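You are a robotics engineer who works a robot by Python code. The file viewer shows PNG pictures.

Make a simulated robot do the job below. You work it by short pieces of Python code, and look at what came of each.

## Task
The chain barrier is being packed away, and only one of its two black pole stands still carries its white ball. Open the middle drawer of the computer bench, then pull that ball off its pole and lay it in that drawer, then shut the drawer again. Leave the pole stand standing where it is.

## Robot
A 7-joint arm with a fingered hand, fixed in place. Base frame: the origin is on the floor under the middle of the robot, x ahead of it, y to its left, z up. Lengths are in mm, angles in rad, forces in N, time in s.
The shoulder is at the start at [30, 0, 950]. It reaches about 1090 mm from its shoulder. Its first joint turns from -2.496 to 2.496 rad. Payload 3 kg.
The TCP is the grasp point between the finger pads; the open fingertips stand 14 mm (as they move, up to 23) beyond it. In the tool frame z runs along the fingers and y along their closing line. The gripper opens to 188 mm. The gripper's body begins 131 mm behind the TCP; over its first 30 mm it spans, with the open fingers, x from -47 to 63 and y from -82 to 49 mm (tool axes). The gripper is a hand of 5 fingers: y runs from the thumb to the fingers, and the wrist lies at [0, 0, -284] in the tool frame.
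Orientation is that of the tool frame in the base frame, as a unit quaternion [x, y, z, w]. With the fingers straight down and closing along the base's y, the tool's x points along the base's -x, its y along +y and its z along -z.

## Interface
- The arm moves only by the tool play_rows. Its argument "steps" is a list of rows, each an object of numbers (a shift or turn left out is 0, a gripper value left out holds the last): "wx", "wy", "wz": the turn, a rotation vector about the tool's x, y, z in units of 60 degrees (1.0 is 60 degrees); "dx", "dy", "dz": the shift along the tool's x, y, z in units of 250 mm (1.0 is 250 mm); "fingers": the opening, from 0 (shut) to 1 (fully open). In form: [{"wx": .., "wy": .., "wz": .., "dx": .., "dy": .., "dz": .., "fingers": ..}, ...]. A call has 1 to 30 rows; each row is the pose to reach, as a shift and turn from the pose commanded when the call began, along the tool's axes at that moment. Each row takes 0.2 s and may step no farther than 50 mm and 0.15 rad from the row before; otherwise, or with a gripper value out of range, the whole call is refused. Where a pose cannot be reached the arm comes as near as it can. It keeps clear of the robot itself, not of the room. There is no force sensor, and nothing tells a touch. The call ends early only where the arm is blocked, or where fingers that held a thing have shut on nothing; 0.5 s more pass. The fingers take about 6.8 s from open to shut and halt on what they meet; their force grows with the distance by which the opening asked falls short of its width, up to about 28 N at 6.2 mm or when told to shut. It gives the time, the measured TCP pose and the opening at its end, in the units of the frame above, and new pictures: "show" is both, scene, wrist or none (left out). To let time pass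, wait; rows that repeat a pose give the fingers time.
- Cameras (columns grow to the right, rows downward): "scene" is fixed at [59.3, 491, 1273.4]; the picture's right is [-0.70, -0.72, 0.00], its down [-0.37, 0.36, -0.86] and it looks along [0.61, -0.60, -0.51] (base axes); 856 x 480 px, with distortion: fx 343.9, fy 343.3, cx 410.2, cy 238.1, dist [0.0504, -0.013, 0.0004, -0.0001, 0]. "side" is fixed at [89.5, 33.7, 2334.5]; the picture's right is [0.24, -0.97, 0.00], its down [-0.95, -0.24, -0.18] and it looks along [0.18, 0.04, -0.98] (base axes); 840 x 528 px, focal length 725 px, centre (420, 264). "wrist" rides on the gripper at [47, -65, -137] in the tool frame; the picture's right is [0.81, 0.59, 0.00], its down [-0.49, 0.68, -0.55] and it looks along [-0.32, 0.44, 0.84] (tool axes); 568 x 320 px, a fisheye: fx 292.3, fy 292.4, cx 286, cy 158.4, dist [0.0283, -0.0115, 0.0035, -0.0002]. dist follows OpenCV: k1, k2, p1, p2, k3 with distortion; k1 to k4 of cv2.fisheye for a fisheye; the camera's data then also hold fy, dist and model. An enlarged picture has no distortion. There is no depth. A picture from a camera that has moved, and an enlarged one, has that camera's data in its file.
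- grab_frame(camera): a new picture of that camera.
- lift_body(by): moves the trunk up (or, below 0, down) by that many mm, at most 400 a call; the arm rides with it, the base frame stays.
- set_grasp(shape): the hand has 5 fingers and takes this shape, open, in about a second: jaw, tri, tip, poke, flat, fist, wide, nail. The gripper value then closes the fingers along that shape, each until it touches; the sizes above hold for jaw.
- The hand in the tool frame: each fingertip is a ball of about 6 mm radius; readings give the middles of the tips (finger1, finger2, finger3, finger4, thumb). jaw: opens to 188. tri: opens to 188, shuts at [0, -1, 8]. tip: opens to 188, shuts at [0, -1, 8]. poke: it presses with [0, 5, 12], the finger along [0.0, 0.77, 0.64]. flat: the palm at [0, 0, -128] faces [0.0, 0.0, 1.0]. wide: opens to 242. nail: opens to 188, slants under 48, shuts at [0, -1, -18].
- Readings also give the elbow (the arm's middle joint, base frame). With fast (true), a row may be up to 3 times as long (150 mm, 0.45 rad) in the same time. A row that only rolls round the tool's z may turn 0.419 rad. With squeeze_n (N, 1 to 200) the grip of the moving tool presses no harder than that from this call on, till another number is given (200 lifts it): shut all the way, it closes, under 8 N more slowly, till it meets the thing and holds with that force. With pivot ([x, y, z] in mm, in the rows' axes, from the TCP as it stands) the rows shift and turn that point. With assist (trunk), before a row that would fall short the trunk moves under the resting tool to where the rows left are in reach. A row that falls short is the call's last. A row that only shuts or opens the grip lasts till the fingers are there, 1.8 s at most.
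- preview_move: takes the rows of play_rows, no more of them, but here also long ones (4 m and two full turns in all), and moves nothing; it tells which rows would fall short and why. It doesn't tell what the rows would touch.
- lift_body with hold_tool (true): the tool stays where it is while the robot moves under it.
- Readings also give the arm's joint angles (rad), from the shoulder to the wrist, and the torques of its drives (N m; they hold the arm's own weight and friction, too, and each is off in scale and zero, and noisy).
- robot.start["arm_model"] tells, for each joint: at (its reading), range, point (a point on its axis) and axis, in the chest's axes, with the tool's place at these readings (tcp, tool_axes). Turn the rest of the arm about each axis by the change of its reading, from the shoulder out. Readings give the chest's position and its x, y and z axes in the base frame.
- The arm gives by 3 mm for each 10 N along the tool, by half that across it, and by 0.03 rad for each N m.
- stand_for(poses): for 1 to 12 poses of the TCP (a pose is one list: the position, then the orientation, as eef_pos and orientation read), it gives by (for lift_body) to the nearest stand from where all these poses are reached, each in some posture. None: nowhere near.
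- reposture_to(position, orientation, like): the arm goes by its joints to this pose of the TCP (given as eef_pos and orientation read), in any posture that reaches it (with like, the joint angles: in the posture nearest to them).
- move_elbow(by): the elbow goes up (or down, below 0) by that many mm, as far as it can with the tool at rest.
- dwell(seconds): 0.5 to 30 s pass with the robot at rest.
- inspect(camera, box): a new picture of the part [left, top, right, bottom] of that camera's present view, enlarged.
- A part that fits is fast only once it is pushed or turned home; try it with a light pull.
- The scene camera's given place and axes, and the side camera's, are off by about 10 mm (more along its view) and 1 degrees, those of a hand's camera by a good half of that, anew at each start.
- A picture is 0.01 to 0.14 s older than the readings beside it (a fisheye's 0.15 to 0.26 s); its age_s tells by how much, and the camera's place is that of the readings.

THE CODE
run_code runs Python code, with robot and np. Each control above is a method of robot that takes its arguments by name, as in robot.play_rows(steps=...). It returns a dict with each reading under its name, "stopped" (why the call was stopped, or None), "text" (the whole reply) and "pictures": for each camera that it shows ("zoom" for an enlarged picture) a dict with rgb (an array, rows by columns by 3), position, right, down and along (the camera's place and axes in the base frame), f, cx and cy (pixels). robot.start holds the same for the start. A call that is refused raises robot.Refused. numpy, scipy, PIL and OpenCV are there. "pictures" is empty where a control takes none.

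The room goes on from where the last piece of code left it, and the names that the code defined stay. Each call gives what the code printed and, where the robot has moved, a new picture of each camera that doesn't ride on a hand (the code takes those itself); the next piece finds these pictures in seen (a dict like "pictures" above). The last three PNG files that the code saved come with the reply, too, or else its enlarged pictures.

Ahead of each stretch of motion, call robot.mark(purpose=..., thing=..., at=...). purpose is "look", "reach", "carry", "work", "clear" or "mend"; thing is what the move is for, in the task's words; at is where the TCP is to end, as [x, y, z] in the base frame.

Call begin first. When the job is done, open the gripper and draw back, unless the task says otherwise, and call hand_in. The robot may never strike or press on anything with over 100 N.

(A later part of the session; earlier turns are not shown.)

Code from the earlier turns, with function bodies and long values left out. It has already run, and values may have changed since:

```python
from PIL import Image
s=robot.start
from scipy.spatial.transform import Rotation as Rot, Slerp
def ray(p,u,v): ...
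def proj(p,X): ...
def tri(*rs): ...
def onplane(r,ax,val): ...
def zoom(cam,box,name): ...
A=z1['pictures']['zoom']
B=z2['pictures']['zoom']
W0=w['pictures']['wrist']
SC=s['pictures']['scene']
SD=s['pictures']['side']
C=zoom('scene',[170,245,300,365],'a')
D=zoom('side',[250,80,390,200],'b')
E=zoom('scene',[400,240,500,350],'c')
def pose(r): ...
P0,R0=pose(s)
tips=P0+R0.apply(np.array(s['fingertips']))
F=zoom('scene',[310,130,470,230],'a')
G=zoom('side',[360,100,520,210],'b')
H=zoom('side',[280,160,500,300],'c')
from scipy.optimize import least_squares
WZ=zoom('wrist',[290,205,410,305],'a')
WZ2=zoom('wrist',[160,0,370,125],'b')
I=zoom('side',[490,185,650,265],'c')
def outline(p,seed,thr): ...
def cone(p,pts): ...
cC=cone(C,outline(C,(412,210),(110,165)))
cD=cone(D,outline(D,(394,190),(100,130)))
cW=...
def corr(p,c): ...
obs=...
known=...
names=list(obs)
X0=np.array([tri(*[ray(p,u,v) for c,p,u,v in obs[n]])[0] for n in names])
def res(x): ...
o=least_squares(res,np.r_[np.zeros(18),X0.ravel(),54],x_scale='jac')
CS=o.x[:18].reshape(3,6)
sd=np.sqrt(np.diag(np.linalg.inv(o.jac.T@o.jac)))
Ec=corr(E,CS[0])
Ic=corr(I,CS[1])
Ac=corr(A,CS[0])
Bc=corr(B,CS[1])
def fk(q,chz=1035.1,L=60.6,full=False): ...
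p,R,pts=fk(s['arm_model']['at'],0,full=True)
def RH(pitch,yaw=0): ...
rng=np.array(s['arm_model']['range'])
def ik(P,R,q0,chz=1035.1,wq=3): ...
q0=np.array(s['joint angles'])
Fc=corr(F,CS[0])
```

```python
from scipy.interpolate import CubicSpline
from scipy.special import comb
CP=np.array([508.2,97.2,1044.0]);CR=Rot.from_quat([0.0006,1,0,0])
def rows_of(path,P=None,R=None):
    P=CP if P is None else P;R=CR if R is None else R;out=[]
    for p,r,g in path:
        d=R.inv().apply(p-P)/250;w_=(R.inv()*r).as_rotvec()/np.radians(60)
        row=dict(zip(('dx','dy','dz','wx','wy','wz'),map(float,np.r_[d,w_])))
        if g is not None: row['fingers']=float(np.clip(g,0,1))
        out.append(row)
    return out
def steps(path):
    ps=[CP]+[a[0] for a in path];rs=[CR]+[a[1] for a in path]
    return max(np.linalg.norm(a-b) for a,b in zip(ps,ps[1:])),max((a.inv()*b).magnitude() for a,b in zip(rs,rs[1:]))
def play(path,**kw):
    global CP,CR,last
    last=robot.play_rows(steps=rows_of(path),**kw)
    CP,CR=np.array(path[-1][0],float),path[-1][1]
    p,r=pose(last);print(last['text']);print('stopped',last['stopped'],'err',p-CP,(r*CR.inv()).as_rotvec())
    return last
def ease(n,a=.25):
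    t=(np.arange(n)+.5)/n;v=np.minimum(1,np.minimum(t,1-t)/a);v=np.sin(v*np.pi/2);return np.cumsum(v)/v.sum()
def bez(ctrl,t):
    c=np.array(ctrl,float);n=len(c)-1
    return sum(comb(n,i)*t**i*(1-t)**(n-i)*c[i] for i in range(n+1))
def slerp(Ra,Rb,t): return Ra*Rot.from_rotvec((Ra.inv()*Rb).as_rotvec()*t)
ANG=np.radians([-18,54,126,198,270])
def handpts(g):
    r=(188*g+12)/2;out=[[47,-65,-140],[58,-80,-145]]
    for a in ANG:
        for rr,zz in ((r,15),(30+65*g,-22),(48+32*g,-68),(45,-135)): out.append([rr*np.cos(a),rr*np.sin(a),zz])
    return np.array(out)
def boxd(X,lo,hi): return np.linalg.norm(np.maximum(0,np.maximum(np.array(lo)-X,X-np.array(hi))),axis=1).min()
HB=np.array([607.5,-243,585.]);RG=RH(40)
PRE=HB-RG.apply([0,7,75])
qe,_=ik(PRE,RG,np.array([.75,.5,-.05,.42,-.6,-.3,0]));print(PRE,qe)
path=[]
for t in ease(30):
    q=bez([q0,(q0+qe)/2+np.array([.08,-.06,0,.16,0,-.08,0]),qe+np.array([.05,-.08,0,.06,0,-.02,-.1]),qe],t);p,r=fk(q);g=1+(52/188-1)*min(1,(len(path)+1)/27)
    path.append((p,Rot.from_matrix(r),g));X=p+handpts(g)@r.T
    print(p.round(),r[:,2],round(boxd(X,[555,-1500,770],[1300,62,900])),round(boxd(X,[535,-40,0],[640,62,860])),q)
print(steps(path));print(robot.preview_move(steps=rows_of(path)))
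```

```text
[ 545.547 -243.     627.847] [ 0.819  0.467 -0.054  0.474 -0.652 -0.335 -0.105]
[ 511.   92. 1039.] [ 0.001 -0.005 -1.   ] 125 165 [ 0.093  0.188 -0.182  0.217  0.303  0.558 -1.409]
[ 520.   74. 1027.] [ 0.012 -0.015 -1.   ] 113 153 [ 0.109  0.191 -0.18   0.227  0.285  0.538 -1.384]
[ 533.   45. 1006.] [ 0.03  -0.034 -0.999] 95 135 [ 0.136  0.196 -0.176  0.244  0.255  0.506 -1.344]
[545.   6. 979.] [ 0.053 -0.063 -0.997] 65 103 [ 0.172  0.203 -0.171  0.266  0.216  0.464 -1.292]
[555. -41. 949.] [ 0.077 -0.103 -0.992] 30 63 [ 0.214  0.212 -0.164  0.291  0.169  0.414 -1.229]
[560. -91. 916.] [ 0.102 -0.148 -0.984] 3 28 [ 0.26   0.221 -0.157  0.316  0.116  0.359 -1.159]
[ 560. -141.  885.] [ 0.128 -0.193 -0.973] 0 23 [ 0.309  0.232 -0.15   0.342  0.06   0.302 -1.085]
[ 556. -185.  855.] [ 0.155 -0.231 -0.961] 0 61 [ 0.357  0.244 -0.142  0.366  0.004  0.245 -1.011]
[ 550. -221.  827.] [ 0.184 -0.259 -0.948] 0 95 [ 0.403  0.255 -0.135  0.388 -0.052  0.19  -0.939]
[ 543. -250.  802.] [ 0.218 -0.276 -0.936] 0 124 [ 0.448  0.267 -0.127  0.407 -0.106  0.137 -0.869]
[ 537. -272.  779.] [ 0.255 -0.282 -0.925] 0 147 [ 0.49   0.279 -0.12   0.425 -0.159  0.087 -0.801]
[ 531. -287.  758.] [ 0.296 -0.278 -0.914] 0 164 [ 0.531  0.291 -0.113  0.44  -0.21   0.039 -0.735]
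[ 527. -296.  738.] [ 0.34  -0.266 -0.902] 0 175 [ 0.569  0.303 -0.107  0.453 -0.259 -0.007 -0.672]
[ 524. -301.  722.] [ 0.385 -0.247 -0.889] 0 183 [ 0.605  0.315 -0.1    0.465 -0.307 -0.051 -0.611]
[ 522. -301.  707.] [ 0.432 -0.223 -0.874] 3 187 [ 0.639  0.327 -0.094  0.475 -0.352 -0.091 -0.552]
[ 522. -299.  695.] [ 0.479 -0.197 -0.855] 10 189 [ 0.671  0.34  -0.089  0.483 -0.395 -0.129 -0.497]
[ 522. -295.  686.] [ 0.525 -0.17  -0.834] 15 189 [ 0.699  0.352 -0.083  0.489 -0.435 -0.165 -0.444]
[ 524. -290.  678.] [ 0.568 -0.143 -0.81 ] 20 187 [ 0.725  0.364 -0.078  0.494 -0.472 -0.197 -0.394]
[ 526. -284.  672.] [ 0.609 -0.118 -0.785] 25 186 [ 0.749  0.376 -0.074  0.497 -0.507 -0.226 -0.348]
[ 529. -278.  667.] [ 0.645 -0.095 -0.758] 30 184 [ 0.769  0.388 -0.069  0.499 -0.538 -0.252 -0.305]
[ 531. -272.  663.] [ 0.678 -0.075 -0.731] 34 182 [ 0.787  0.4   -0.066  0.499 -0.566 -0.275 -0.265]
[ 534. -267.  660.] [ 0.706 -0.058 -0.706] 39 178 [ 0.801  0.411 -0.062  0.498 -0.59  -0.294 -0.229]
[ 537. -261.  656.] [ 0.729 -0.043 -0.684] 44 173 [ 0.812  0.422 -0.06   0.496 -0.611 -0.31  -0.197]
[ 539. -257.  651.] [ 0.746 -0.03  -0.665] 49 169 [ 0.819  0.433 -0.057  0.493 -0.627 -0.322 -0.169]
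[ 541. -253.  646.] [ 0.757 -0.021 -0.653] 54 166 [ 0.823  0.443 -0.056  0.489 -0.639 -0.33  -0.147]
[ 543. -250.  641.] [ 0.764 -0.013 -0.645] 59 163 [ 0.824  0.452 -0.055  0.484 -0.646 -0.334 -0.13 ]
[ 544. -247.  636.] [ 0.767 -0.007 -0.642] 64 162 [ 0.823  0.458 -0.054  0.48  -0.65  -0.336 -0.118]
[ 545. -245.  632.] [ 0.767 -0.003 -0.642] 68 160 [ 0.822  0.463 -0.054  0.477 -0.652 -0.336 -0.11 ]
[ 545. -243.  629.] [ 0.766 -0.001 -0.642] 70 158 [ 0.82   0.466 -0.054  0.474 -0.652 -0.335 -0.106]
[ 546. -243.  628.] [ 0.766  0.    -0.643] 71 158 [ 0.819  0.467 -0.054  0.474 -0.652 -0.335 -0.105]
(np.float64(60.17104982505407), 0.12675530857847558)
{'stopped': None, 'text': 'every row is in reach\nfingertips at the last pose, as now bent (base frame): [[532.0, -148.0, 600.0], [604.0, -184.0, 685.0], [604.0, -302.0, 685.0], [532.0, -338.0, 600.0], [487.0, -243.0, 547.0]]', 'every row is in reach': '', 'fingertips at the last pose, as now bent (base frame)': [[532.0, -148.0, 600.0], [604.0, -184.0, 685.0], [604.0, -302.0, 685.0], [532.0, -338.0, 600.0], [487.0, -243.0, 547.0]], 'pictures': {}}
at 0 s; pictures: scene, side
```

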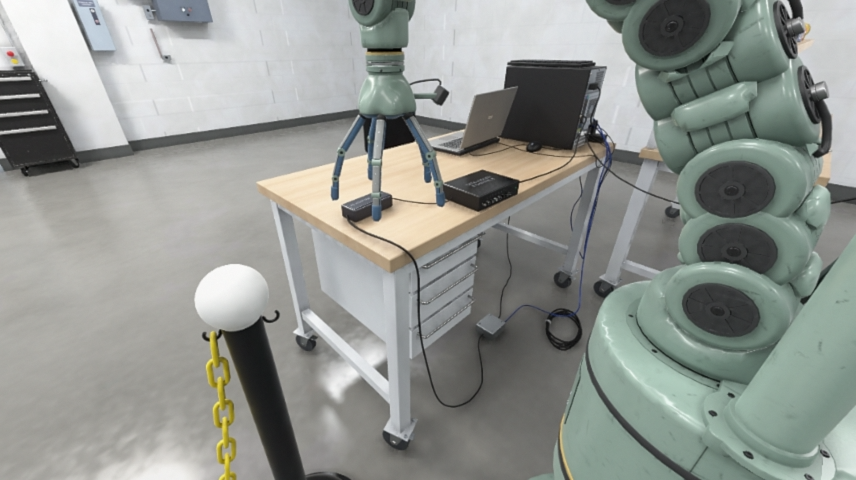

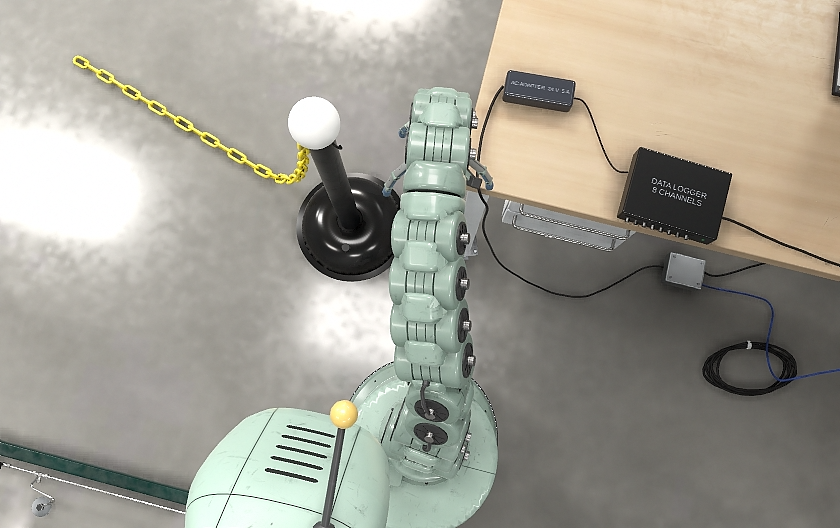

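```python
def curve(ctrl,n,a=.25):
    ts=np.linspace(0,1,400);X=np.array([bez(ctrl,t) for t in ts]);L=np.r_[0,np.cumsum(np.linalg.norm(np.diff(X,axis=0),axis=1))]
    e=ease(n,a);return [bez(ctrl,t) for t in np.interp(e*L[-1],L,ts)],e
ps,e=curve([CP,[440,-130,1000],[360,-243,783],PRE],30)
path=[];q=q0.copy()
for i,(p,t) in enumerate(zip(ps,e)):
    r=Rot.from_euler('y',-50*t**1.2,degrees=True)*Rot.from_euler('z',-90*t,degrees=True)*Rot.from_quat([0,1,0,0]);g=1+(52/188-1)*min(1,(i+1)/27)
    path.append((p,r,g));X=p+r.apply(handpts(g));q,er=ik(p,r,q)
    print(p.round(),round(boxd(X,[555,-1500,770],[1300,62,900])),round(boxd(X,[535,-40,0],[640,62,860])),q,round(er,1))
print(steps(path),(r.inv()*RG).magnitude());print(robot.preview_move(steps=rows_of(path))['text'])
```

```text
[ 507.   95. 1044.] 129 169 [ 0.092  0.183 -0.183  0.219  0.313  0.56  -1.422] 0.0
[ 505.   87. 1042.] 128 168 [ 0.102  0.176 -0.185  0.23   0.318  0.55  -1.426] 0.0
[ 502.   75. 1039.] 126 166 [ 0.119  0.163 -0.186  0.25   0.326  0.534 -1.432] 0.0
[ 497.   60. 1035.] 123 163 [ 0.139  0.147 -0.188  0.275  0.337  0.512 -1.441] 0.0
[ 490.   41. 1029.] 118 158 [ 0.162  0.13  -0.189  0.306  0.351  0.485 -1.454] 0.0
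[ 484.   20. 1021.] 112 152 [ 0.187  0.112 -0.188  0.339  0.366  0.453 -1.468] 0.0
[ 476.   -1. 1011.] 104 143 [ 0.213  0.095 -0.186  0.373  0.385  0.418 -1.486] 0.0
[ 469.  -23. 1000.] 96 134 [ 0.24   0.08  -0.181  0.406  0.406  0.382 -1.507] 0.0
[462. -44. 987.] 88 124 [ 0.269  0.069 -0.173  0.438  0.429  0.345 -1.532] 0.0
[455. -64. 973.] 79 113 [ 0.299  0.061 -0.161  0.468  0.455  0.306 -1.563] 0.0
[449. -84. 958.] 70 102 [ 0.332  0.056 -0.143  0.496  0.484  0.267 -1.601] 0.0
[ 443. -102.  942.] 63 96 [ 0.368  0.056 -0.119  0.522  0.514  0.225 -1.646] 0.0
[ 439. -120.  924.] 58 97 [ 0.408  0.06  -0.085  0.546  0.542  0.182 -1.701] 0.0
[ 435. -137.  905.] 57 101 [ 0.453  0.069 -0.038  0.566  0.563  0.137 -1.765] 0.0
[ 432. -152.  885.] 60 103 [ 0.502  0.083  0.022  0.584  0.568  0.089 -1.833] 0.0
[ 431. -167.  865.] 63 110 [ 0.556  0.101  0.096  0.597  0.545  0.041 -1.897] 0.0
[ 431. -181.  843.] 66 119 [ 0.611  0.125  0.177  0.607  0.489 -0.005 -1.948] 0.0
[ 434. -193.  821.] 66 128 [ 0.662  0.154  0.258  0.613  0.405 -0.045 -1.982] 0.0
[ 437. -204.  798.] 65 136 [ 0.703  0.187  0.336  0.614  0.304 -0.077 -2.003] 0.0
[ 443. -213.  775.] 62 144 [ 0.726  0.222  0.412  0.61   0.196 -0.099 -2.014] 0.0
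[ 452. -222.  753.] 57 150 [ 0.723  0.257  0.49   0.599  0.084 -0.11  -2.018] 0.0
[ 462. -228.  730.] 56 154 [ 0.686  0.289  0.579  0.581 -0.033 -0.108 -2.009] 0.0
[ 474. -234.  709.] 57 158 [ 0.621  0.318  0.628  0.555 -0.331 -0.098 -1.729] 0.1
[ 488. -238.  688.] 56 162 [ 0.548  0.348  0.628  0.527 -0.786 -0.106 -1.192] 0.2
[ 502. -240.  670.] 63 166 [ 0.484  0.379  0.601  0.501 -1.082 -0.14  -0.76 ] 0.1
[ 516. -242.  655.] 62 164 [ 0.438  0.409  0.56   0.479 -1.185 -0.18  -0.503] 0.1
[ 528. -243.  643.] 64 162 [ 0.398  0.434  0.53   0.461 -1.214 -0.213 -0.342] 0.0
[ 538. -243.  635.] 67 160 [ 0.368  0.452  0.51   0.447 -1.216 -0.236 -0.239] 0.0
[ 544. -243.  630.] 70 158 [ 0.35   0.464  0.497  0.438 -1.211 -0.249 -0.179] 0.0
[ 546. -243.  628.] 71 158 [ 0.344  0.467  0.493  0.436 -1.209 -0.254 -0.159] 0.0
(np.float64(25.452693202295475), 0.07585473131275054) 1.3877787807814457e-16
every row is in reach
fingertips at the last pose, as now bent (base frame): [[532.0, -148.0, 600.0], [604.0, -184.0, 685.0], [604.0, -302.0, 685.0], [532.0, -338.0, 600.0], [487.0, -243.0, 547.0]]
at 0 s; pictures: scene, side
```

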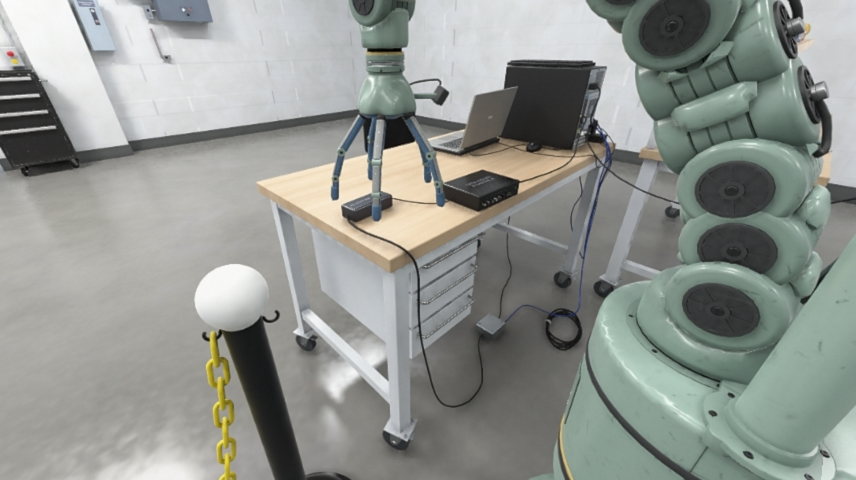

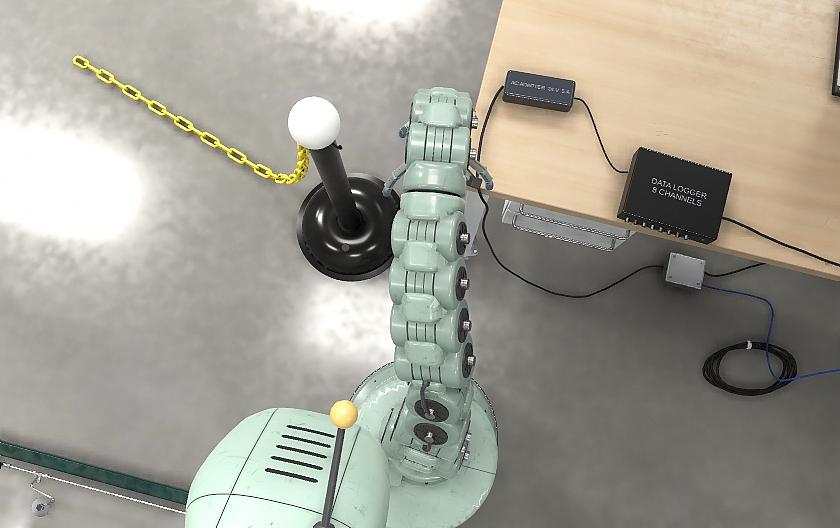

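```python
def natural(ps,e,qa,qb,Rb,chz=1035.1):
    out=[];qs=[]
    for p,t in zip(ps,e):
        ql=qa+(qb-qa)*t
        def f(v):
            q=ql.copy();q[[0,1,3]]=v;return fk(q,chz)[0]-p
        q=ql.copy();q[[0,1,3]]=least_squares(f,ql[[0,1,3]]).x;qs.append(q);out.append(Rot.from_matrix(fk(q,chz)[1]))
    out[-1]=Rb;return out,qs
ps,e=curve([CP,[440,-130,1000],[360,-243,783],PRE],28)
rs,qs=natural(ps,e,q0,qe,RG)
path=[];q=q0.copy()
for i,(p,r) in enumerate(zip(ps,rs)):
    g=1+(52/188-1)*min(1,(i+1)/26)
    path.append((p,r,g));X=p+r.apply(handpts(g));q,er=ik(p,r,q)
    print(p.round(),r.as_matrix()[:,2],round(boxd(X,[555,-1500,770],[1300,62,900])),round(boxd(X,[535,-40,0],[640,62,860])),q,round(er,1))
print(steps(path));print(robot.preview_move(steps=rows_of(path))['text'])
```

```text
[ 507.   94. 1043.] [ 0.001 -0.006 -1.   ] 129 169 [ 0.091  0.184 -0.185  0.218  0.309  0.561 -1.411] 0.0
[ 505.   86. 1042.] [ 0.011 -0.02  -1.   ] 128 168 [ 0.1    0.174 -0.192  0.232  0.311  0.549 -1.395] 0.0
[ 501.   72. 1038.] [ 0.028 -0.042 -0.999] 127 167 [ 0.113  0.159 -0.203  0.254  0.314  0.53  -1.372] 0.0
[ 495.   55. 1033.] [ 0.05  -0.072 -0.996] 125 165 [ 0.128  0.14  -0.217  0.282  0.319  0.504 -1.345] 0.0
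[ 488.   34. 1026.] [ 0.074 -0.107 -0.991] 113 153 [ 0.141  0.12  -0.233  0.314  0.328  0.473 -1.318] 0.0
[ 480.   11. 1017.] [ 0.099 -0.144 -0.985] 102 142 [ 0.151  0.101 -0.251  0.349  0.34   0.439 -1.296] 0.0
[ 473.  -12. 1006.] [ 0.121 -0.181 -0.976] 92 132 [ 0.158  0.085 -0.268  0.383  0.356  0.402 -1.278] 0.0
[465. -35. 993.] [ 0.141 -0.215 -0.966] 82 120 [ 0.16   0.073 -0.283  0.416  0.375  0.365 -1.266] 0.0
[457. -57. 979.] [ 0.158 -0.245 -0.957] 72 107 [ 0.161  0.065 -0.295  0.447  0.397  0.327 -1.26 ] 0.0
[451. -78. 963.] [ 0.172 -0.269 -0.948] 63 94 [ 0.162  0.062 -0.302  0.476  0.422  0.288 -1.259] 0.0
[444. -98. 945.] [ 0.184 -0.287 -0.94 ] 55 88 [ 0.166  0.064 -0.304  0.503  0.449  0.249 -1.264] 0.0
[ 439. -117.  927.] [ 0.195 -0.299 -0.934] 52 89 [ 0.177  0.07  -0.299  0.526  0.479  0.209 -1.275] 0.0
[ 435. -135.  907.] [ 0.205 -0.303 -0.931] 54 98 [ 0.195  0.08  -0.284  0.545  0.508  0.169 -1.292] 0.0
[ 432. -152.  885.] [ 0.216 -0.3   -0.929] 58 107 [ 0.224  0.094 -0.258  0.561  0.534  0.127 -1.317] 0.0
[ 431. -168.  863.] [ 0.23  -0.29  -0.929] 62 112 [ 0.261  0.111 -0.219  0.573  0.55   0.084 -1.348] 0.0
[ 432. -182.  840.] [ 0.248 -0.272 -0.93 ] 63 118 [ 0.307  0.132 -0.165  0.581  0.548  0.041 -1.381] 0.0
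[ 434. -195.  816.] [ 0.272 -0.248 -0.93 ] 63 125 [ 0.358  0.156 -0.097  0.585  0.516 -0.003 -1.409] 0.0
[ 439. -207.  792.] [ 0.304 -0.219 -0.927] 61 131 [ 0.41   0.182 -0.018  0.585  0.451 -0.044 -1.427] 0.0
[ 446. -216.  767.] [ 0.344 -0.186 -0.921] 57 137 [ 0.46   0.211  0.067  0.582  0.352 -0.08  -1.432] 0.0
[ 456. -225.  743.] [ 0.392 -0.151 -0.908] 55 142 [ 0.501  0.242  0.157  0.575  0.224 -0.108 -1.424] 0.0
[ 468. -231.  720.] [ 0.448 -0.115 -0.886] 49 147 [ 0.525  0.276  0.255  0.564  0.064 -0.127 -1.401] 0.0
[ 482. -236.  697.] [ 0.512 -0.081 -0.855] 48 153 [ 0.519  0.31   0.368  0.546 -0.139 -0.134 -1.349] 0.0
[ 497. -240.  677.] [ 0.577 -0.052 -0.815] 54 158 [ 0.464  0.343  0.495  0.518 -0.423 -0.125 -1.211] 0.1
[ 512. -242.  659.] [ 0.639 -0.03  -0.768] 53 162 [ 0.419  0.378  0.529  0.491 -0.832 -0.14  -0.784] 0.1
[ 526. -243.  646.] [ 0.692 -0.015 -0.721] 58 161 [ 0.415  0.414  0.491  0.473 -1.042 -0.186 -0.46 ] 0.1
[ 536. -243.  636.] [ 0.733 -0.006 -0.681] 65 160 [ 0.407  0.443  0.465  0.457 -1.119 -0.226 -0.293] 0.0
[ 543. -243.  630.] [ 0.758 -0.001 -0.653] 69 159 [ 0.397  0.461  0.451  0.447 -1.145 -0.252 -0.209] 0.0
[ 546. -243.  628.] [ 0.766  0.    -0.643] 71 158 [ 0.394  0.468  0.447  0.443 -1.151 -0.261 -0.182] 0.0
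(np.float64(27.267108794894305), 0.12038033868681002)
every row is in reach
fingertips at the last pose, as now bent (base frame): [[532.0, -148.0, 600.0], [604.0, -184.0, 685.0], [604.0, -302.0, 685.0], [532.0, -338.0, 600.0], [487.0, -243.0, 547.0]]
at 0 s; pictures: scene, side
```

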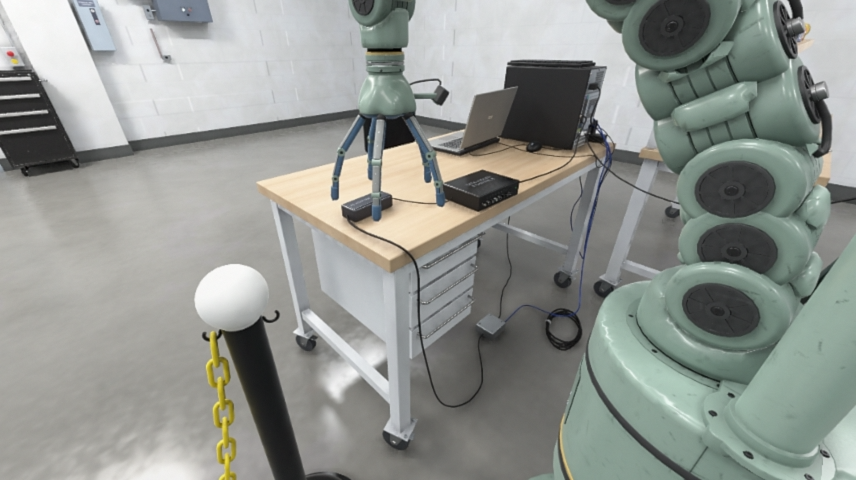

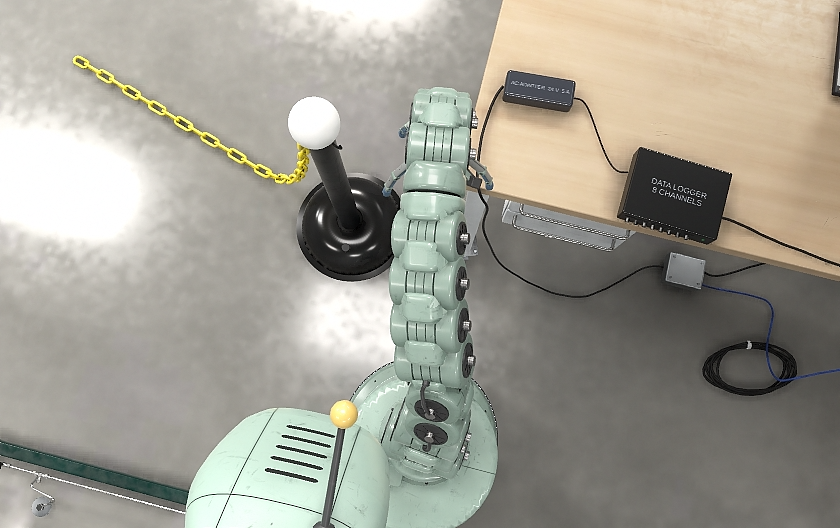

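```python
path=[]
for i,(p,t) in enumerate(zip(ps,e)):
    r=Rot.from_euler('y',-50*t**1.1,degrees=True)*Rot.from_euler('z',-90*t,degrees=True)*Rot.from_quat([0,1,0,0])
    path.append((p,r,1+(52/188-1)*min(1,(i+1)/26)))
cl=min(boxd(p+r.apply(handpts(g)),[555,-1500,770],[1300,62,900]) for p,r,g in path)
pv=robot.preview_move(steps=rows_of(path))['text'];print(cl,pv[:80])
assert cl>45 and pv.startswith('every row is in reach')
robot.mark(purpose='reach',thing='middle drawer handle',at=PRE.tolist())
r1=play(path)
W1=robot.grab_frame(camera='wrist')['pictures']['wrist'];Image.fromarray(W1['rgb']).resize((1136,640),Image.LANCZOS).save('a.png')
S1=zoom('scene',[400,240,500,330],'b');T1=zoom('side',[490,185,650,285],'c')
```

```text
54.54322069447154 every row is in reach
fingertips at the last pose, as now bent (base frame): [[5
time_s: 6.1
eef_pos: [545.6, -242.9, 628.8]
orientation: [0.639, 0.643, 0.298, 0.299]
width: 52.2
shape: jaw
fingertips: [[31.4, -10.0, 6.9], [19.3, 25.4, 8.1], [-18.4, 26.1, 7.9], [-29.6, -10.1, 8.2], [0.4, -31.8, 6.9]]
joint angles: [0.431, 0.468, 0.412, 0.449, -1.107, -0.267, -0.208]
joint torques: [-0.71, -11.7, 0.51, -0.9, -0.16, -0.6, -0.08]
elbow: [263.0, -271.7, 1032.2]
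joints allow a turn about the tool's z of: [3.142, -2.967]
trunk travel left (down, up): [-59.0, 431.0]
chest position: [-0.1, -0.6, 1035.5]
chest axes: [[1.0, 0.0, 0.0], [0.0, 1.0, 0.0], [0.0, 0.0, 1.0]]
stopped None err [0.053 0.1   0.953] [-0.004  0.001  0.005]
at 6 s; pictures: scene, side, a.png, b.png, c.png
```

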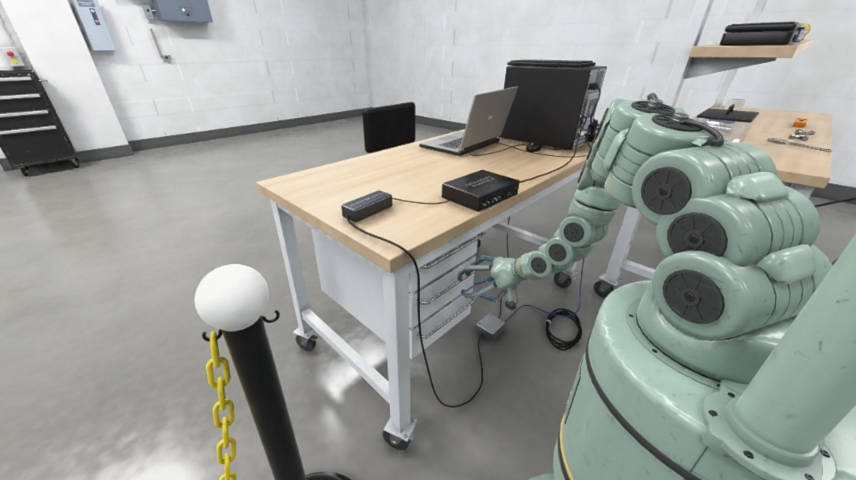

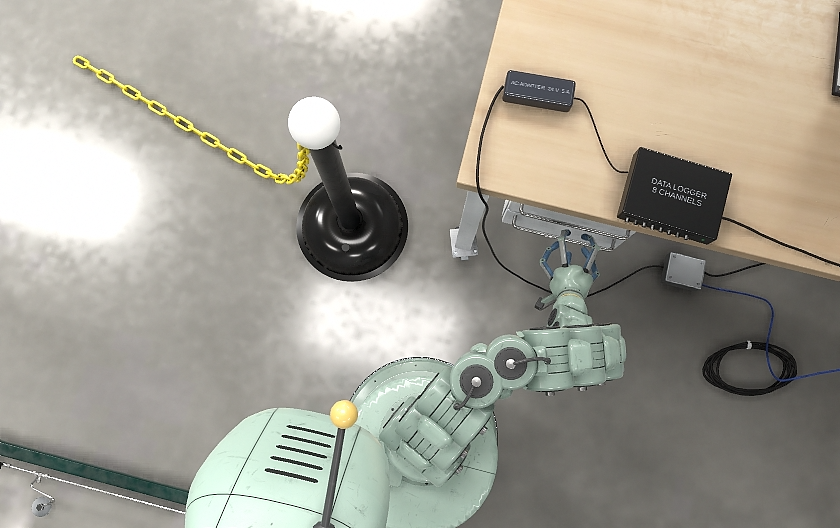

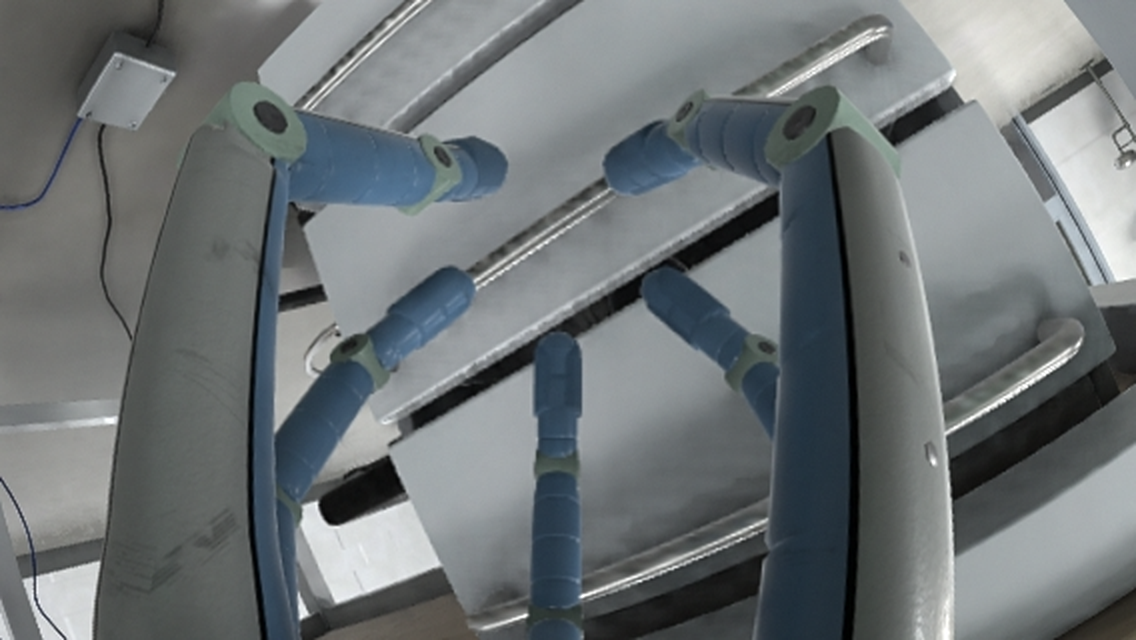

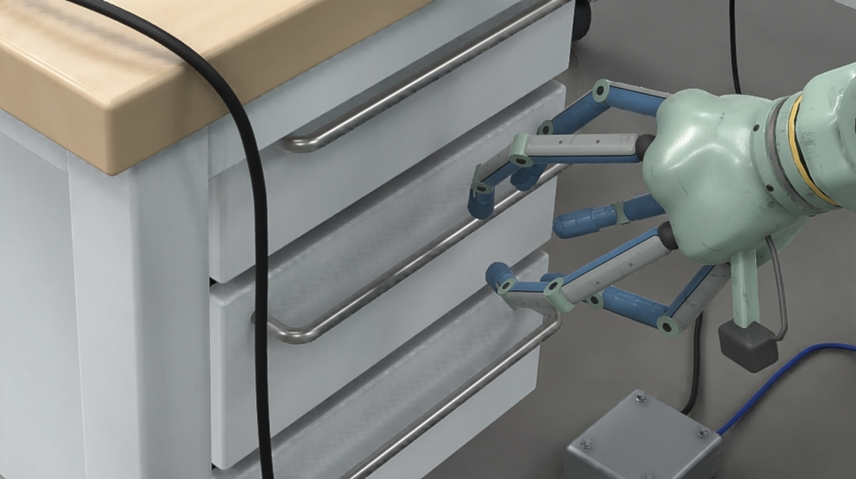

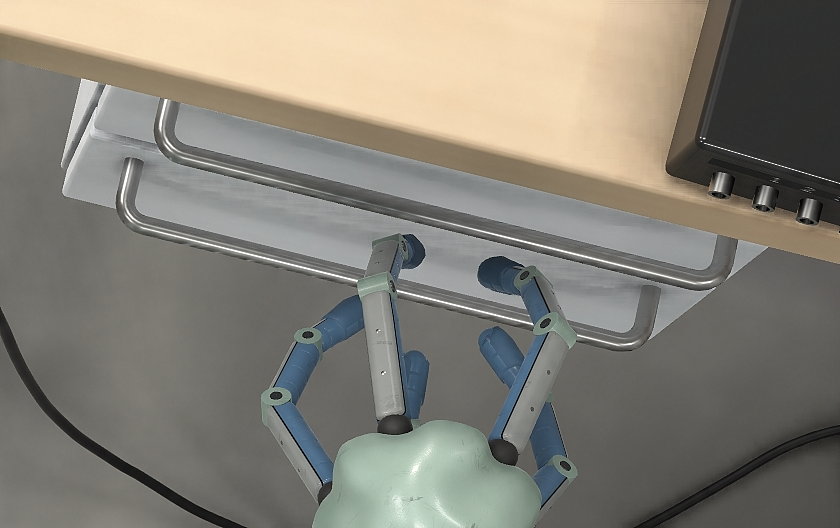

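```python
P1,R1=pose(r1);tips1=P1+R1.apply(np.array(r1['fingertips']))
def wc(c,R):
    M=R*R0.inv();return np.r_[M.apply(c[:3]),M.apply(c[3:])]
print(proj(corr(S1,CS[0]),tips1),proj(corr(T1,CS[1]),tips1),proj(corr(W1,wc(CS[2],R1)),tips1)*2+.5,sep='\n')
for p in (W0,WZ,WZ2): p['R']=R0
W1['R']=R1
def cc_(p,c,cs): return corr(p,wc(cs[2],p['R']) if c==2 else cs[c])
h=lambda u,v:((u-.5)/2,(v-.5)/2)
known2=[(c,p,tips[i],u,v) for c,p,i,u,v in known]+[(0,S1,tips1[0],498,273),(0,S1,tips1[1],481,208),(0,S1,tips1[2],523,180),(0,S1,tips1[3],565,227),
 (1,T1,tips1[1],411,254),(1,T1,tips1[2],492,272),(1,T1,tips1[3],493,341),(1,T1,tips1[4],415,364)]+[(2,W1,tips1[i],*h(*q_)) for i,q_ in enumerate(((630,168),(665,290),(558,355),(452,289),(482,165)))]
obs['midL']=obs['midL'][:3]+[(2,W1,*h(868,27))]
obs['midR']=obs['midR'][:2]+[(2,W1,*h(313,362))]
obs['frontTL']=[(0,S1,222,294),(2,W1,*h(955,73))]
obs['frontTR']=[(0,S1,565,86),(2,W1,*h(382,423))]
obs['frontBL']=[(0,S1,224,469),(1,T1,94,128)]
names=list(obs)
X0=np.array([tri(*[ray(cc_(p,c,CS),u,v) for c,p,u,v in obs[n]])[0] for n in names])
def res(x):
    cs=x[:18].reshape(3,6);X=dict(zip(names,x[18:-1].reshape(-1,3)));rad=x[-1];r=[]
    for c,sg in zip(cs,(1,1,.6)): r+=list(c[:3]/(10*sg))+list(c[3:]/(.017*sg))
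    for n in names:
        for c,p,u,v in obs[n]: r+=list((proj(cc_(p,c,cs),X[n])[0]-(u,v))/2.5)
    for c,p,T,u,v in known2: r+=list((proj(cc_(p,c,cs),T)[0]-(u,v))/(2 if c==2 else 3))
    r+=list((X['ball']-X['base'])[:2]/3)+list((X['midL']-X['botL'])[:2]/2)+list((X['midR']-X['botR'])[:2]/2)+list((X['frontTL']-X['frontBL'])[:2]/2)
    r+=[(X['midL']-X['midR'])[2]/2,(X['botL']-X['botR'])[2]/2,(X['frontTL']-X['frontTR'])[2]/2,(X['base'][2]-8)/10]
    for c,p,cc in ((0,C,cC),(1,D,cD),(2,WZ,cW)): r.append((np.linalg.norm(X['ball']-p['position']-cs[c][:3])*cc[1]-rad)/.5)
    return np.array(r)
o=least_squares(res,np.r_[CS.ravel(),X0.ravel(),54],x_scale='jac')
CS=o.x[:18].reshape(3,6);print(CS,o.cost,o.x[-1],np.abs(o.fun).max())
sd=np.sqrt(np.diag(np.linalg.inv(o.jac.T@o.jac)))
for n,X,e_ in zip(names,o.x[18:-1].reshape(-1,3),sd[18:-1].reshape(-1,3)): print(n,X,e_)
def xz(*rs):
    out=[]
    for o_,d_ in rs:
        o_=o_*[1,0,1];d_=d_*[1,0,1];out.append((o_,d_/np.linalg.norm(d_)))
    return tri(*out)
print('bar',xz(ray(cc_(W1,2,CS),*h(540,233)),ray(cc_(T1,1,CS),440,217),ray(cc_(S1,0,CS),440,246)))
```

```text
[[499.364 266.535]
 [482.696 202.782]
 [522.352 174.168]
 [561.749 220.676]
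 [549.615 275.886]]
[[361.476 312.777]
 [409.318 257.253]
 [490.892 275.91 ]
 [491.038 342.696]
 [413.644 365.011]]
[[629.971 178.866]
 [661.932 295.298]
 [559.236 358.753]
 [454.39  295.497]
 [483.691 181.766]]
[[  3.916 -11.385   5.404  -0.01   -0.016  -0.003]
 [  4.009   3.959  -8.171  -0.008  -0.006  -0.   ]
 [  0.009   8.716  -0.927  -0.009   0.005  -0.002]] 46.07717231217134 53.397603335929595 6.002943097879824
midL [ 606.66  -111.137  589.169] [1.276 0.989 1.603]
botL [ 606.52  -111.964  447.504] [1.521 1.274 2.89 ]
midR [ 607.097 -375.828  587.395] [1.354 1.347 1.768]
botR [ 608.131 -374.677  447.652] [1.504 1.534 2.904]
ctop [560.382  60.703 847.741] [1.449 1.073 2.052]
cbot [561.073  60.567 812.084] [1.559 1.166 2.229]
plug [499.223 355.408 127.432] [ 4.806  4.958 23.103]
base [591.321 373.641   2.276] [3.051 2.595 8.391]
bolt [581.005 -35.274 143.491] [ 7.271  2.808 35.339]
ball [591.98  374.446 907.738] [1.572 1.346 1.631]
hook [576.385 320.232 851.031] [2.092 1.266 2.659]
botBL [637.879 -82.83  348.617] [2.706 1.848 6.317]
frontTL [637.508 -82.377 618.225] [1.776 1.443 1.645]
frontTR [ 632.122 -392.589  618.265] [3.232 3.767 2.115]
frontBL [636.74  -81.835 487.323] [1.713 1.351 3.159]
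bar (array([602.124,   0.   , 593.506]), [0.7, 1.0, 1.5])
at 6 s; pictures: none, as the robot has not moved
```

```python
del obs['frontTR']
X0=np.array([x for n,x in zip(names,o.x[18:-1].reshape(-1,3)) if n!='frontTR']);names=list(obs)
import inspect as _i
def res(x):
    cs=x[:18].reshape(3,6);X=dict(zip(names,x[18:-1].reshape(-1,3)));rad=x[-1];r=[]
    for c,sg in zip(cs,(1,1,.6)): r+=list(c[:3]/(10*sg))+list(c[3:]/(.017*sg))
    for n in names:
        for c,p,u,v in obs[n]: r+=list((proj(cc_(p,c,cs),X[n])[0]-(u,v))/2.5)
    for c,p,T,u,v in known2: r+=list((proj(cc_(p,c,cs),T)[0]-(u,v))/(1 if c==2 else 2))
    r+=list((X['ball']-X['base'])[:2]/3)+list((X['midL']-X['botL'])[:2]/2)+list((X['midR']-X['botR'])[:2]/2)+list((X['frontTL']-X['frontBL'])[:2]/2)
    r+=[(X['midL']-X['midR'])[2]/2,(X['botL']-X['botR'])[2]/2,(X['base'][2]-8)/10]
    for c,p,cc in ((0,C,cC),(1,D,cD),(2,WZ,cW)): r.append((np.linalg.norm(X['ball']-p['position']-cs[c][:3])*cc[1]-rad)/.5)
    return np.array(r)
o=least_squares(res,np.r_[CS.ravel(),X0.ravel(),54],x_scale='jac',loss='soft_l1')
CS=o.x[:18].reshape(3,6);print(CS,o.cost,o.x[-1],np.abs(o.fun).max())
for n,X in zip(names,o.x[18:-1].reshape(-1,3)): print(n,X)
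print('bar',xz(ray(cc_(W1,2,CS),*h(540,233)),ray(cc_(T1,1,CS),440,217),ray(cc_(S1,0,CS),440,246)))
WZ3=zoom('wrist',[200,55,350,195],'a');WZ3['R']=R1
print(proj(cc_(WZ3,2,CS),tips1));print(proj(cc_(WZ3,2,CS),[[603,-243,z] for z in (588,591,594)]))
```

```text
[[  3.116 -11.036   4.301  -0.011  -0.018  -0.003]
 [  3.431   3.004 -10.291  -0.007  -0.007  -0.001]
 [  0.188   9.021  -1.15   -0.01    0.005  -0.005]] 28.622764005821956 53.411152984729796 7.422002590174031
midL [ 606.105 -111.139  590.376]
botL [ 606.174 -111.575  450.001]
midR [ 607.711 -373.164  590.096]
botR [ 607.975 -372.987  450.205]
ctop [560.471  60.449 847.831]
cbot [561.191  60.293 812.181]
plug [500.618 356.026 124.739]
base [592.742 374.446   6.155]
bolt [578.039 -34.353 161.097]
ball [592.921 374.323 906.944]
hook [576.808 320.086 850.747]
botBL [637.765 -82.141 351.076]
frontTL [637.877 -82.413 618.592]
frontBL [636.874 -81.528 488.691]
bar (array([602.726,   0.   , 593.323]), [0.5, 0.7, 1.0])
[[432.434 144.083]
 [490.171 362.398]
 [303.392 479.439]
 [110.499 363.578]
 [161.467 149.455]]
[[320.832 195.471]
 [327.331 207.443]
 [333.867 219.485]]
at 6 s; pictures: a.png
```

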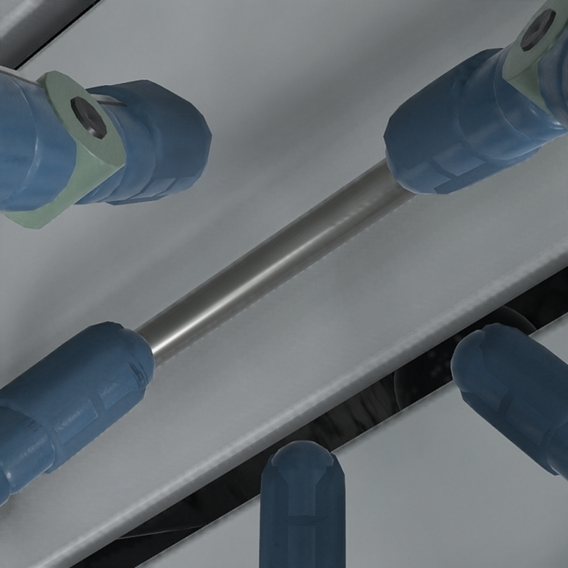

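```python
HB=np.array([603,-243,593.]);GP=HB-RG.apply([0,3,1])
ps,e=curve([CP,HB-RG.apply([0,9,40]),HB-RG.apply([0,8,10]),GP],8,.35)
path=[(p,RG,52/188) for p in ps]+[(GP,RG,0.)]
robot.mark(purpose='reach',thing='middle drawer handle',at=GP.tolist())
r2=play(path)
def wrist(name='a'):
    r=robot.grab_frame(camera='wrist')['pictures']['wrist'];r['R']=pose(last)[1];Image.fromarray(r['rgb']).resize((1136,640),Image.LANCZOS).save(name+'.png');return r
W2=wrist();S2=zoom('scene',[400,240,500,330],'b');T2=zoom('side',[490,185,650,285],'c')
```

```text
time_s: 11.2
eef_pos: [599.4, -241.4, 587.8]
orientation: [0.642, 0.641, 0.297, 0.298]
width: 0.0
shape: jaw
fingertips: [[5.9, -1.8, 6.4], [4.3, 4.8, 6.0], [-4.4, 5.5, 6.4], [-6.8, -2.3, 7.9], [0.4, -0.1, 5.6]]
joint angles: [0.326, 0.527, 0.3, 0.374, -0.972, -0.279, 0.073]
joint torques: [0.65, -31.32, 1.61, -10.14, 0.23, -8.68, -0.05]
elbow: [329.1, -232.8, 997.8]
joints allow a turn about the tool's z of: [2.967, -3.491]
trunk travel left (down, up): [-59.0, 431.0]
chest position: [1.7, -0.2, 1035.2]
chest axes: [[1.0, 0.0, -0.0007], [0.0, 1.0, 0.0003], [0.0007, -0.0003, 1.0]]
stopped None err [-0.906  1.6   -3.545] [-0.001  0.004 -0.002]
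at 11 s; pictures: scene, side, a.png, b.png, c.png
```

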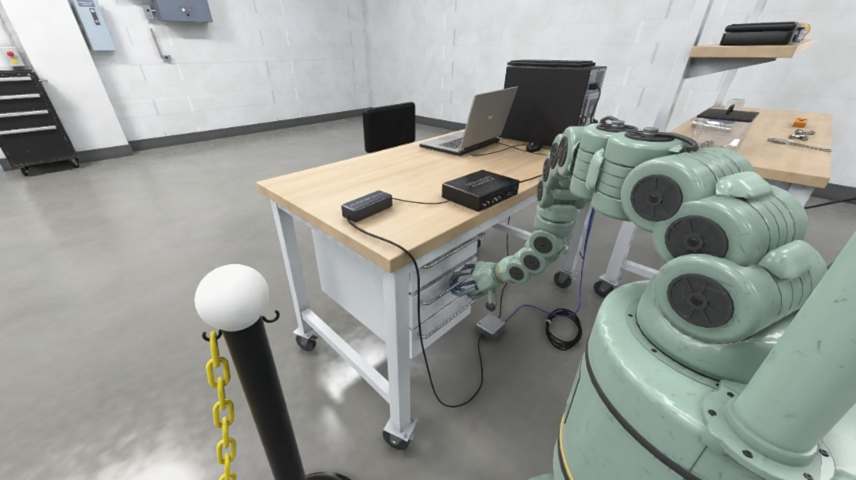

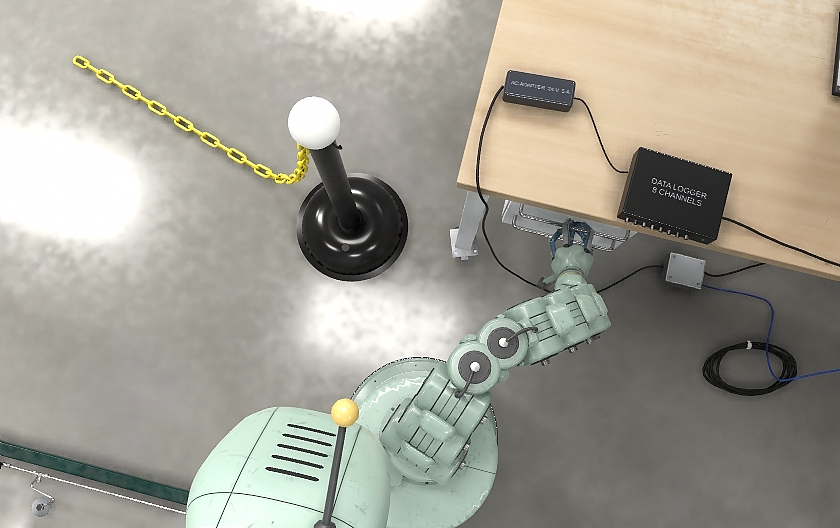

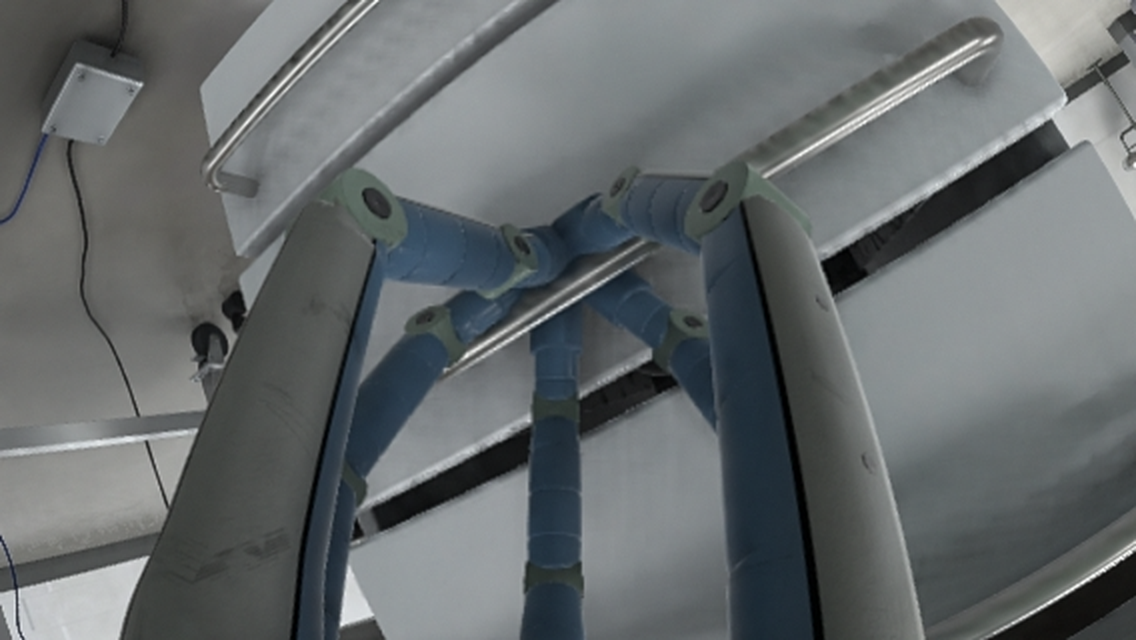

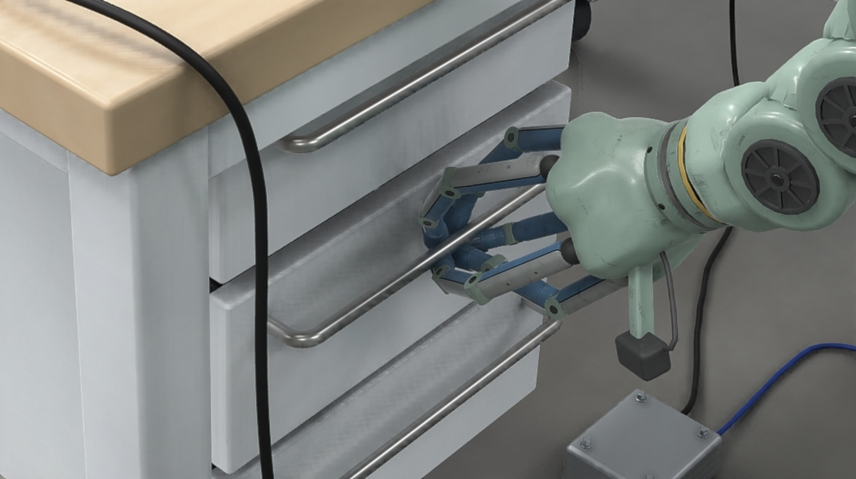

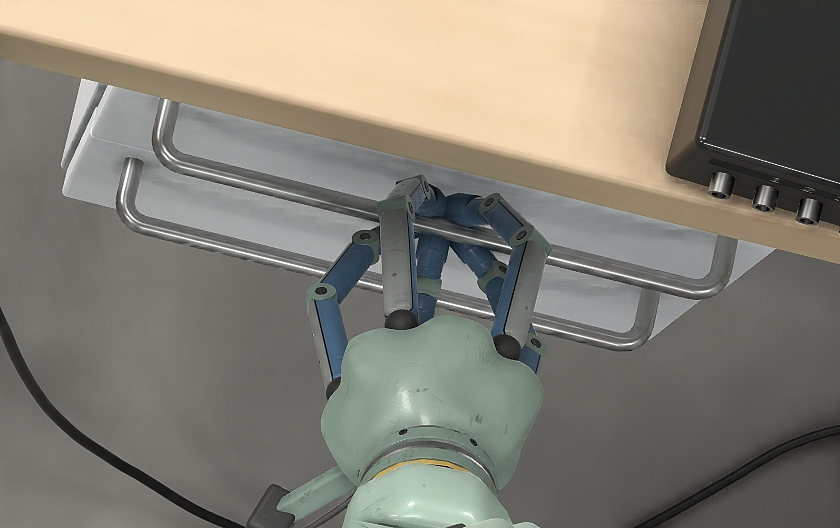

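```python
def jac(q):
    p0=fk(q,full=True)[2];return np.stack([(fk(q+1e-5*np.eye(7)[i],full=True)[2]-p0)/1e-2 for i in range(7)],-1)
def gbasis(q):
    Jp=jac(np.array(q))[:,2,:]
    return np.stack([Jp[1:6].sum(0),Jp[6:10].sum(0),Jp[10:14].sum(0),Jp[14]*.7+Jp[15]*.3],1)*9.81
free=[s,r1]
def force(r):
    from scipy.optimize import nnls
    m=nnls(np.vstack([gbasis(a['joint angles']) for a in free]),np.concatenate([a['joint torques'] for a in free]))[0]
    q=np.array(r['joint angles']);t=np.array(r['joint torques'])-gbasis(q)@m
    return -np.linalg.lstsq(jac(q)[-1].T,t,rcond=None)[0]
print(force(s),force(r1),force(r2))
print('cabinet back',onplane(ray(cc_(A,0,CS),42,240),1,-80))
SDc=cc_(SD,1,CS)
print([onplane(ray(SDc,*q_),2,848) for q_ in ((457,184),(840,273),(502,0))])
END=np.array([330,-243,587.5])
path=[(np.array([CP[0]+(END[0]-CP[0])*t,-243,CP[2]+(587.5-CP[2])*min(1,(i+1)/3)]),RG,None) for i,t in enumerate(ease(20,.35))]
print(steps(path),robot.preview_move(steps=rows_of(path))['text'])
q=np.array(r2['joint angles'])
for p,r,g in path: q,er=ik(p,r,q)
print(q,fk(q,full=True)[2].round())
```

```text
[ 0.695  1.241 -0.797] [ 0.808 -0.311 -0.508] [  3.709  -0.261 -13.52 ]
cabinet back [1205.992  -80.     321.716]
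[array([557.26,  58.97, 848.  ]), array([ 565.995, -758.007,  848.   ]), array([997.065,  61.523, 848.   ])]
(np.float64(18.103159477372685), 0.0) every row is in reach
fingertips at the last pose, as now bent (base frame): [[334.0, -237.0, 582.0], [337.0, -239.0, 589.0], [338.0, -247.0, 588.0], [335.0, -249.0, 582.0], [335.0, -243.0, 584.0]]
[ 1.121  0.528  0.45   0.512 -1.567 -0.257 -0.658] [[  30.    0.  950.]
 [  30.    0. 1035.]
 [  43.  -28. 1087.]
 [  66.  -75. 1117.]
 [  92. -130. 1116.]
 [  92. -190. 1116.]
 [  66. -245. 1115.]
 [  43. -292. 1085.]
 [  29. -320. 1033.]
 [  28. -321.  972.]
 [  39. -295.  919.]
 [  51. -270.  868.]
 [  76. -252.  817.]
 [ 112. -243.  770.]
 [ 158. -243.  731.]
 [ 330. -243.  587.]]
at 11 s; pictures: scene, side
```

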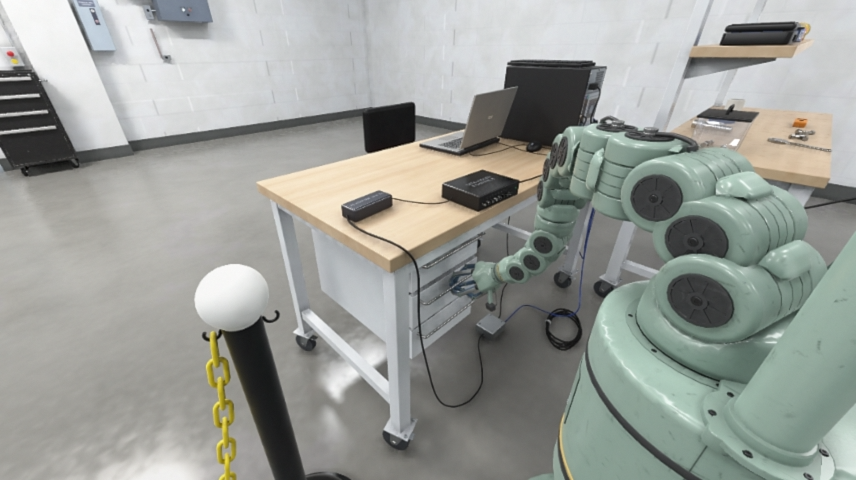

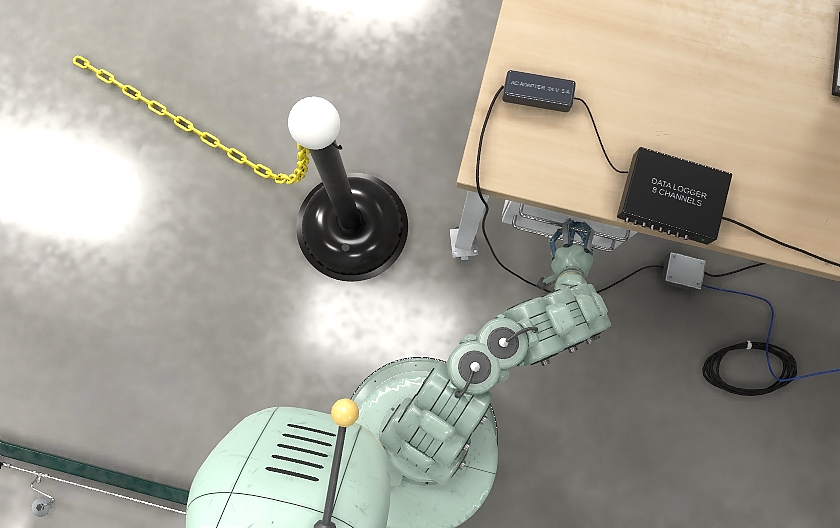

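```python
robot.mark(purpose='work',thing='middle drawer',at=END.tolist())
r3=play(path);print(force(r3))
W3=wrist();S3=zoom('scene',[400,240,580,400],'b');T3=zoom('side',[460,190,680,360],'c')
```

```text
time_s: 15.5
eef_pos: [329.9, -242.3, 588.7]
orientation: [0.641, 0.642, 0.297, 0.3]
width: 0.0
shape: jaw
fingertips: [[5.9, -1.8, 6.4], [4.3, 4.8, 6.0], [-4.4, 5.5, 6.4], [-6.8, -2.3, 7.9], [0.4, -0.1, 5.6]]
joint angles: [1.061, 0.529, 0.52, 0.508, -1.655, -0.246, -0.635]
joint torques: [1.62, -14.54, 2.02, 0.72, -0.77, -3.98, -0.09]
elbow: [25.2, -312.4, 974.2]
joints allow a turn about the tool's z of: [3.665, -2.443]
trunk travel left (down, up): [-59.0, 431.0]
chest position: [1.3, -0.1, 1035.3]
chest axes: [[1.0, 0.0, -0.0003], [0.0, 1.0, 0.0001], [0.0003, -0.0001, 1.0]]
stopped None err [-0.1  0.7  1.2] [-0.004  0.002 -0.001]
[ 5.669  0.381 -9.352]
at 15 s; pictures: scene, side, a.png, b.png, c.png
```

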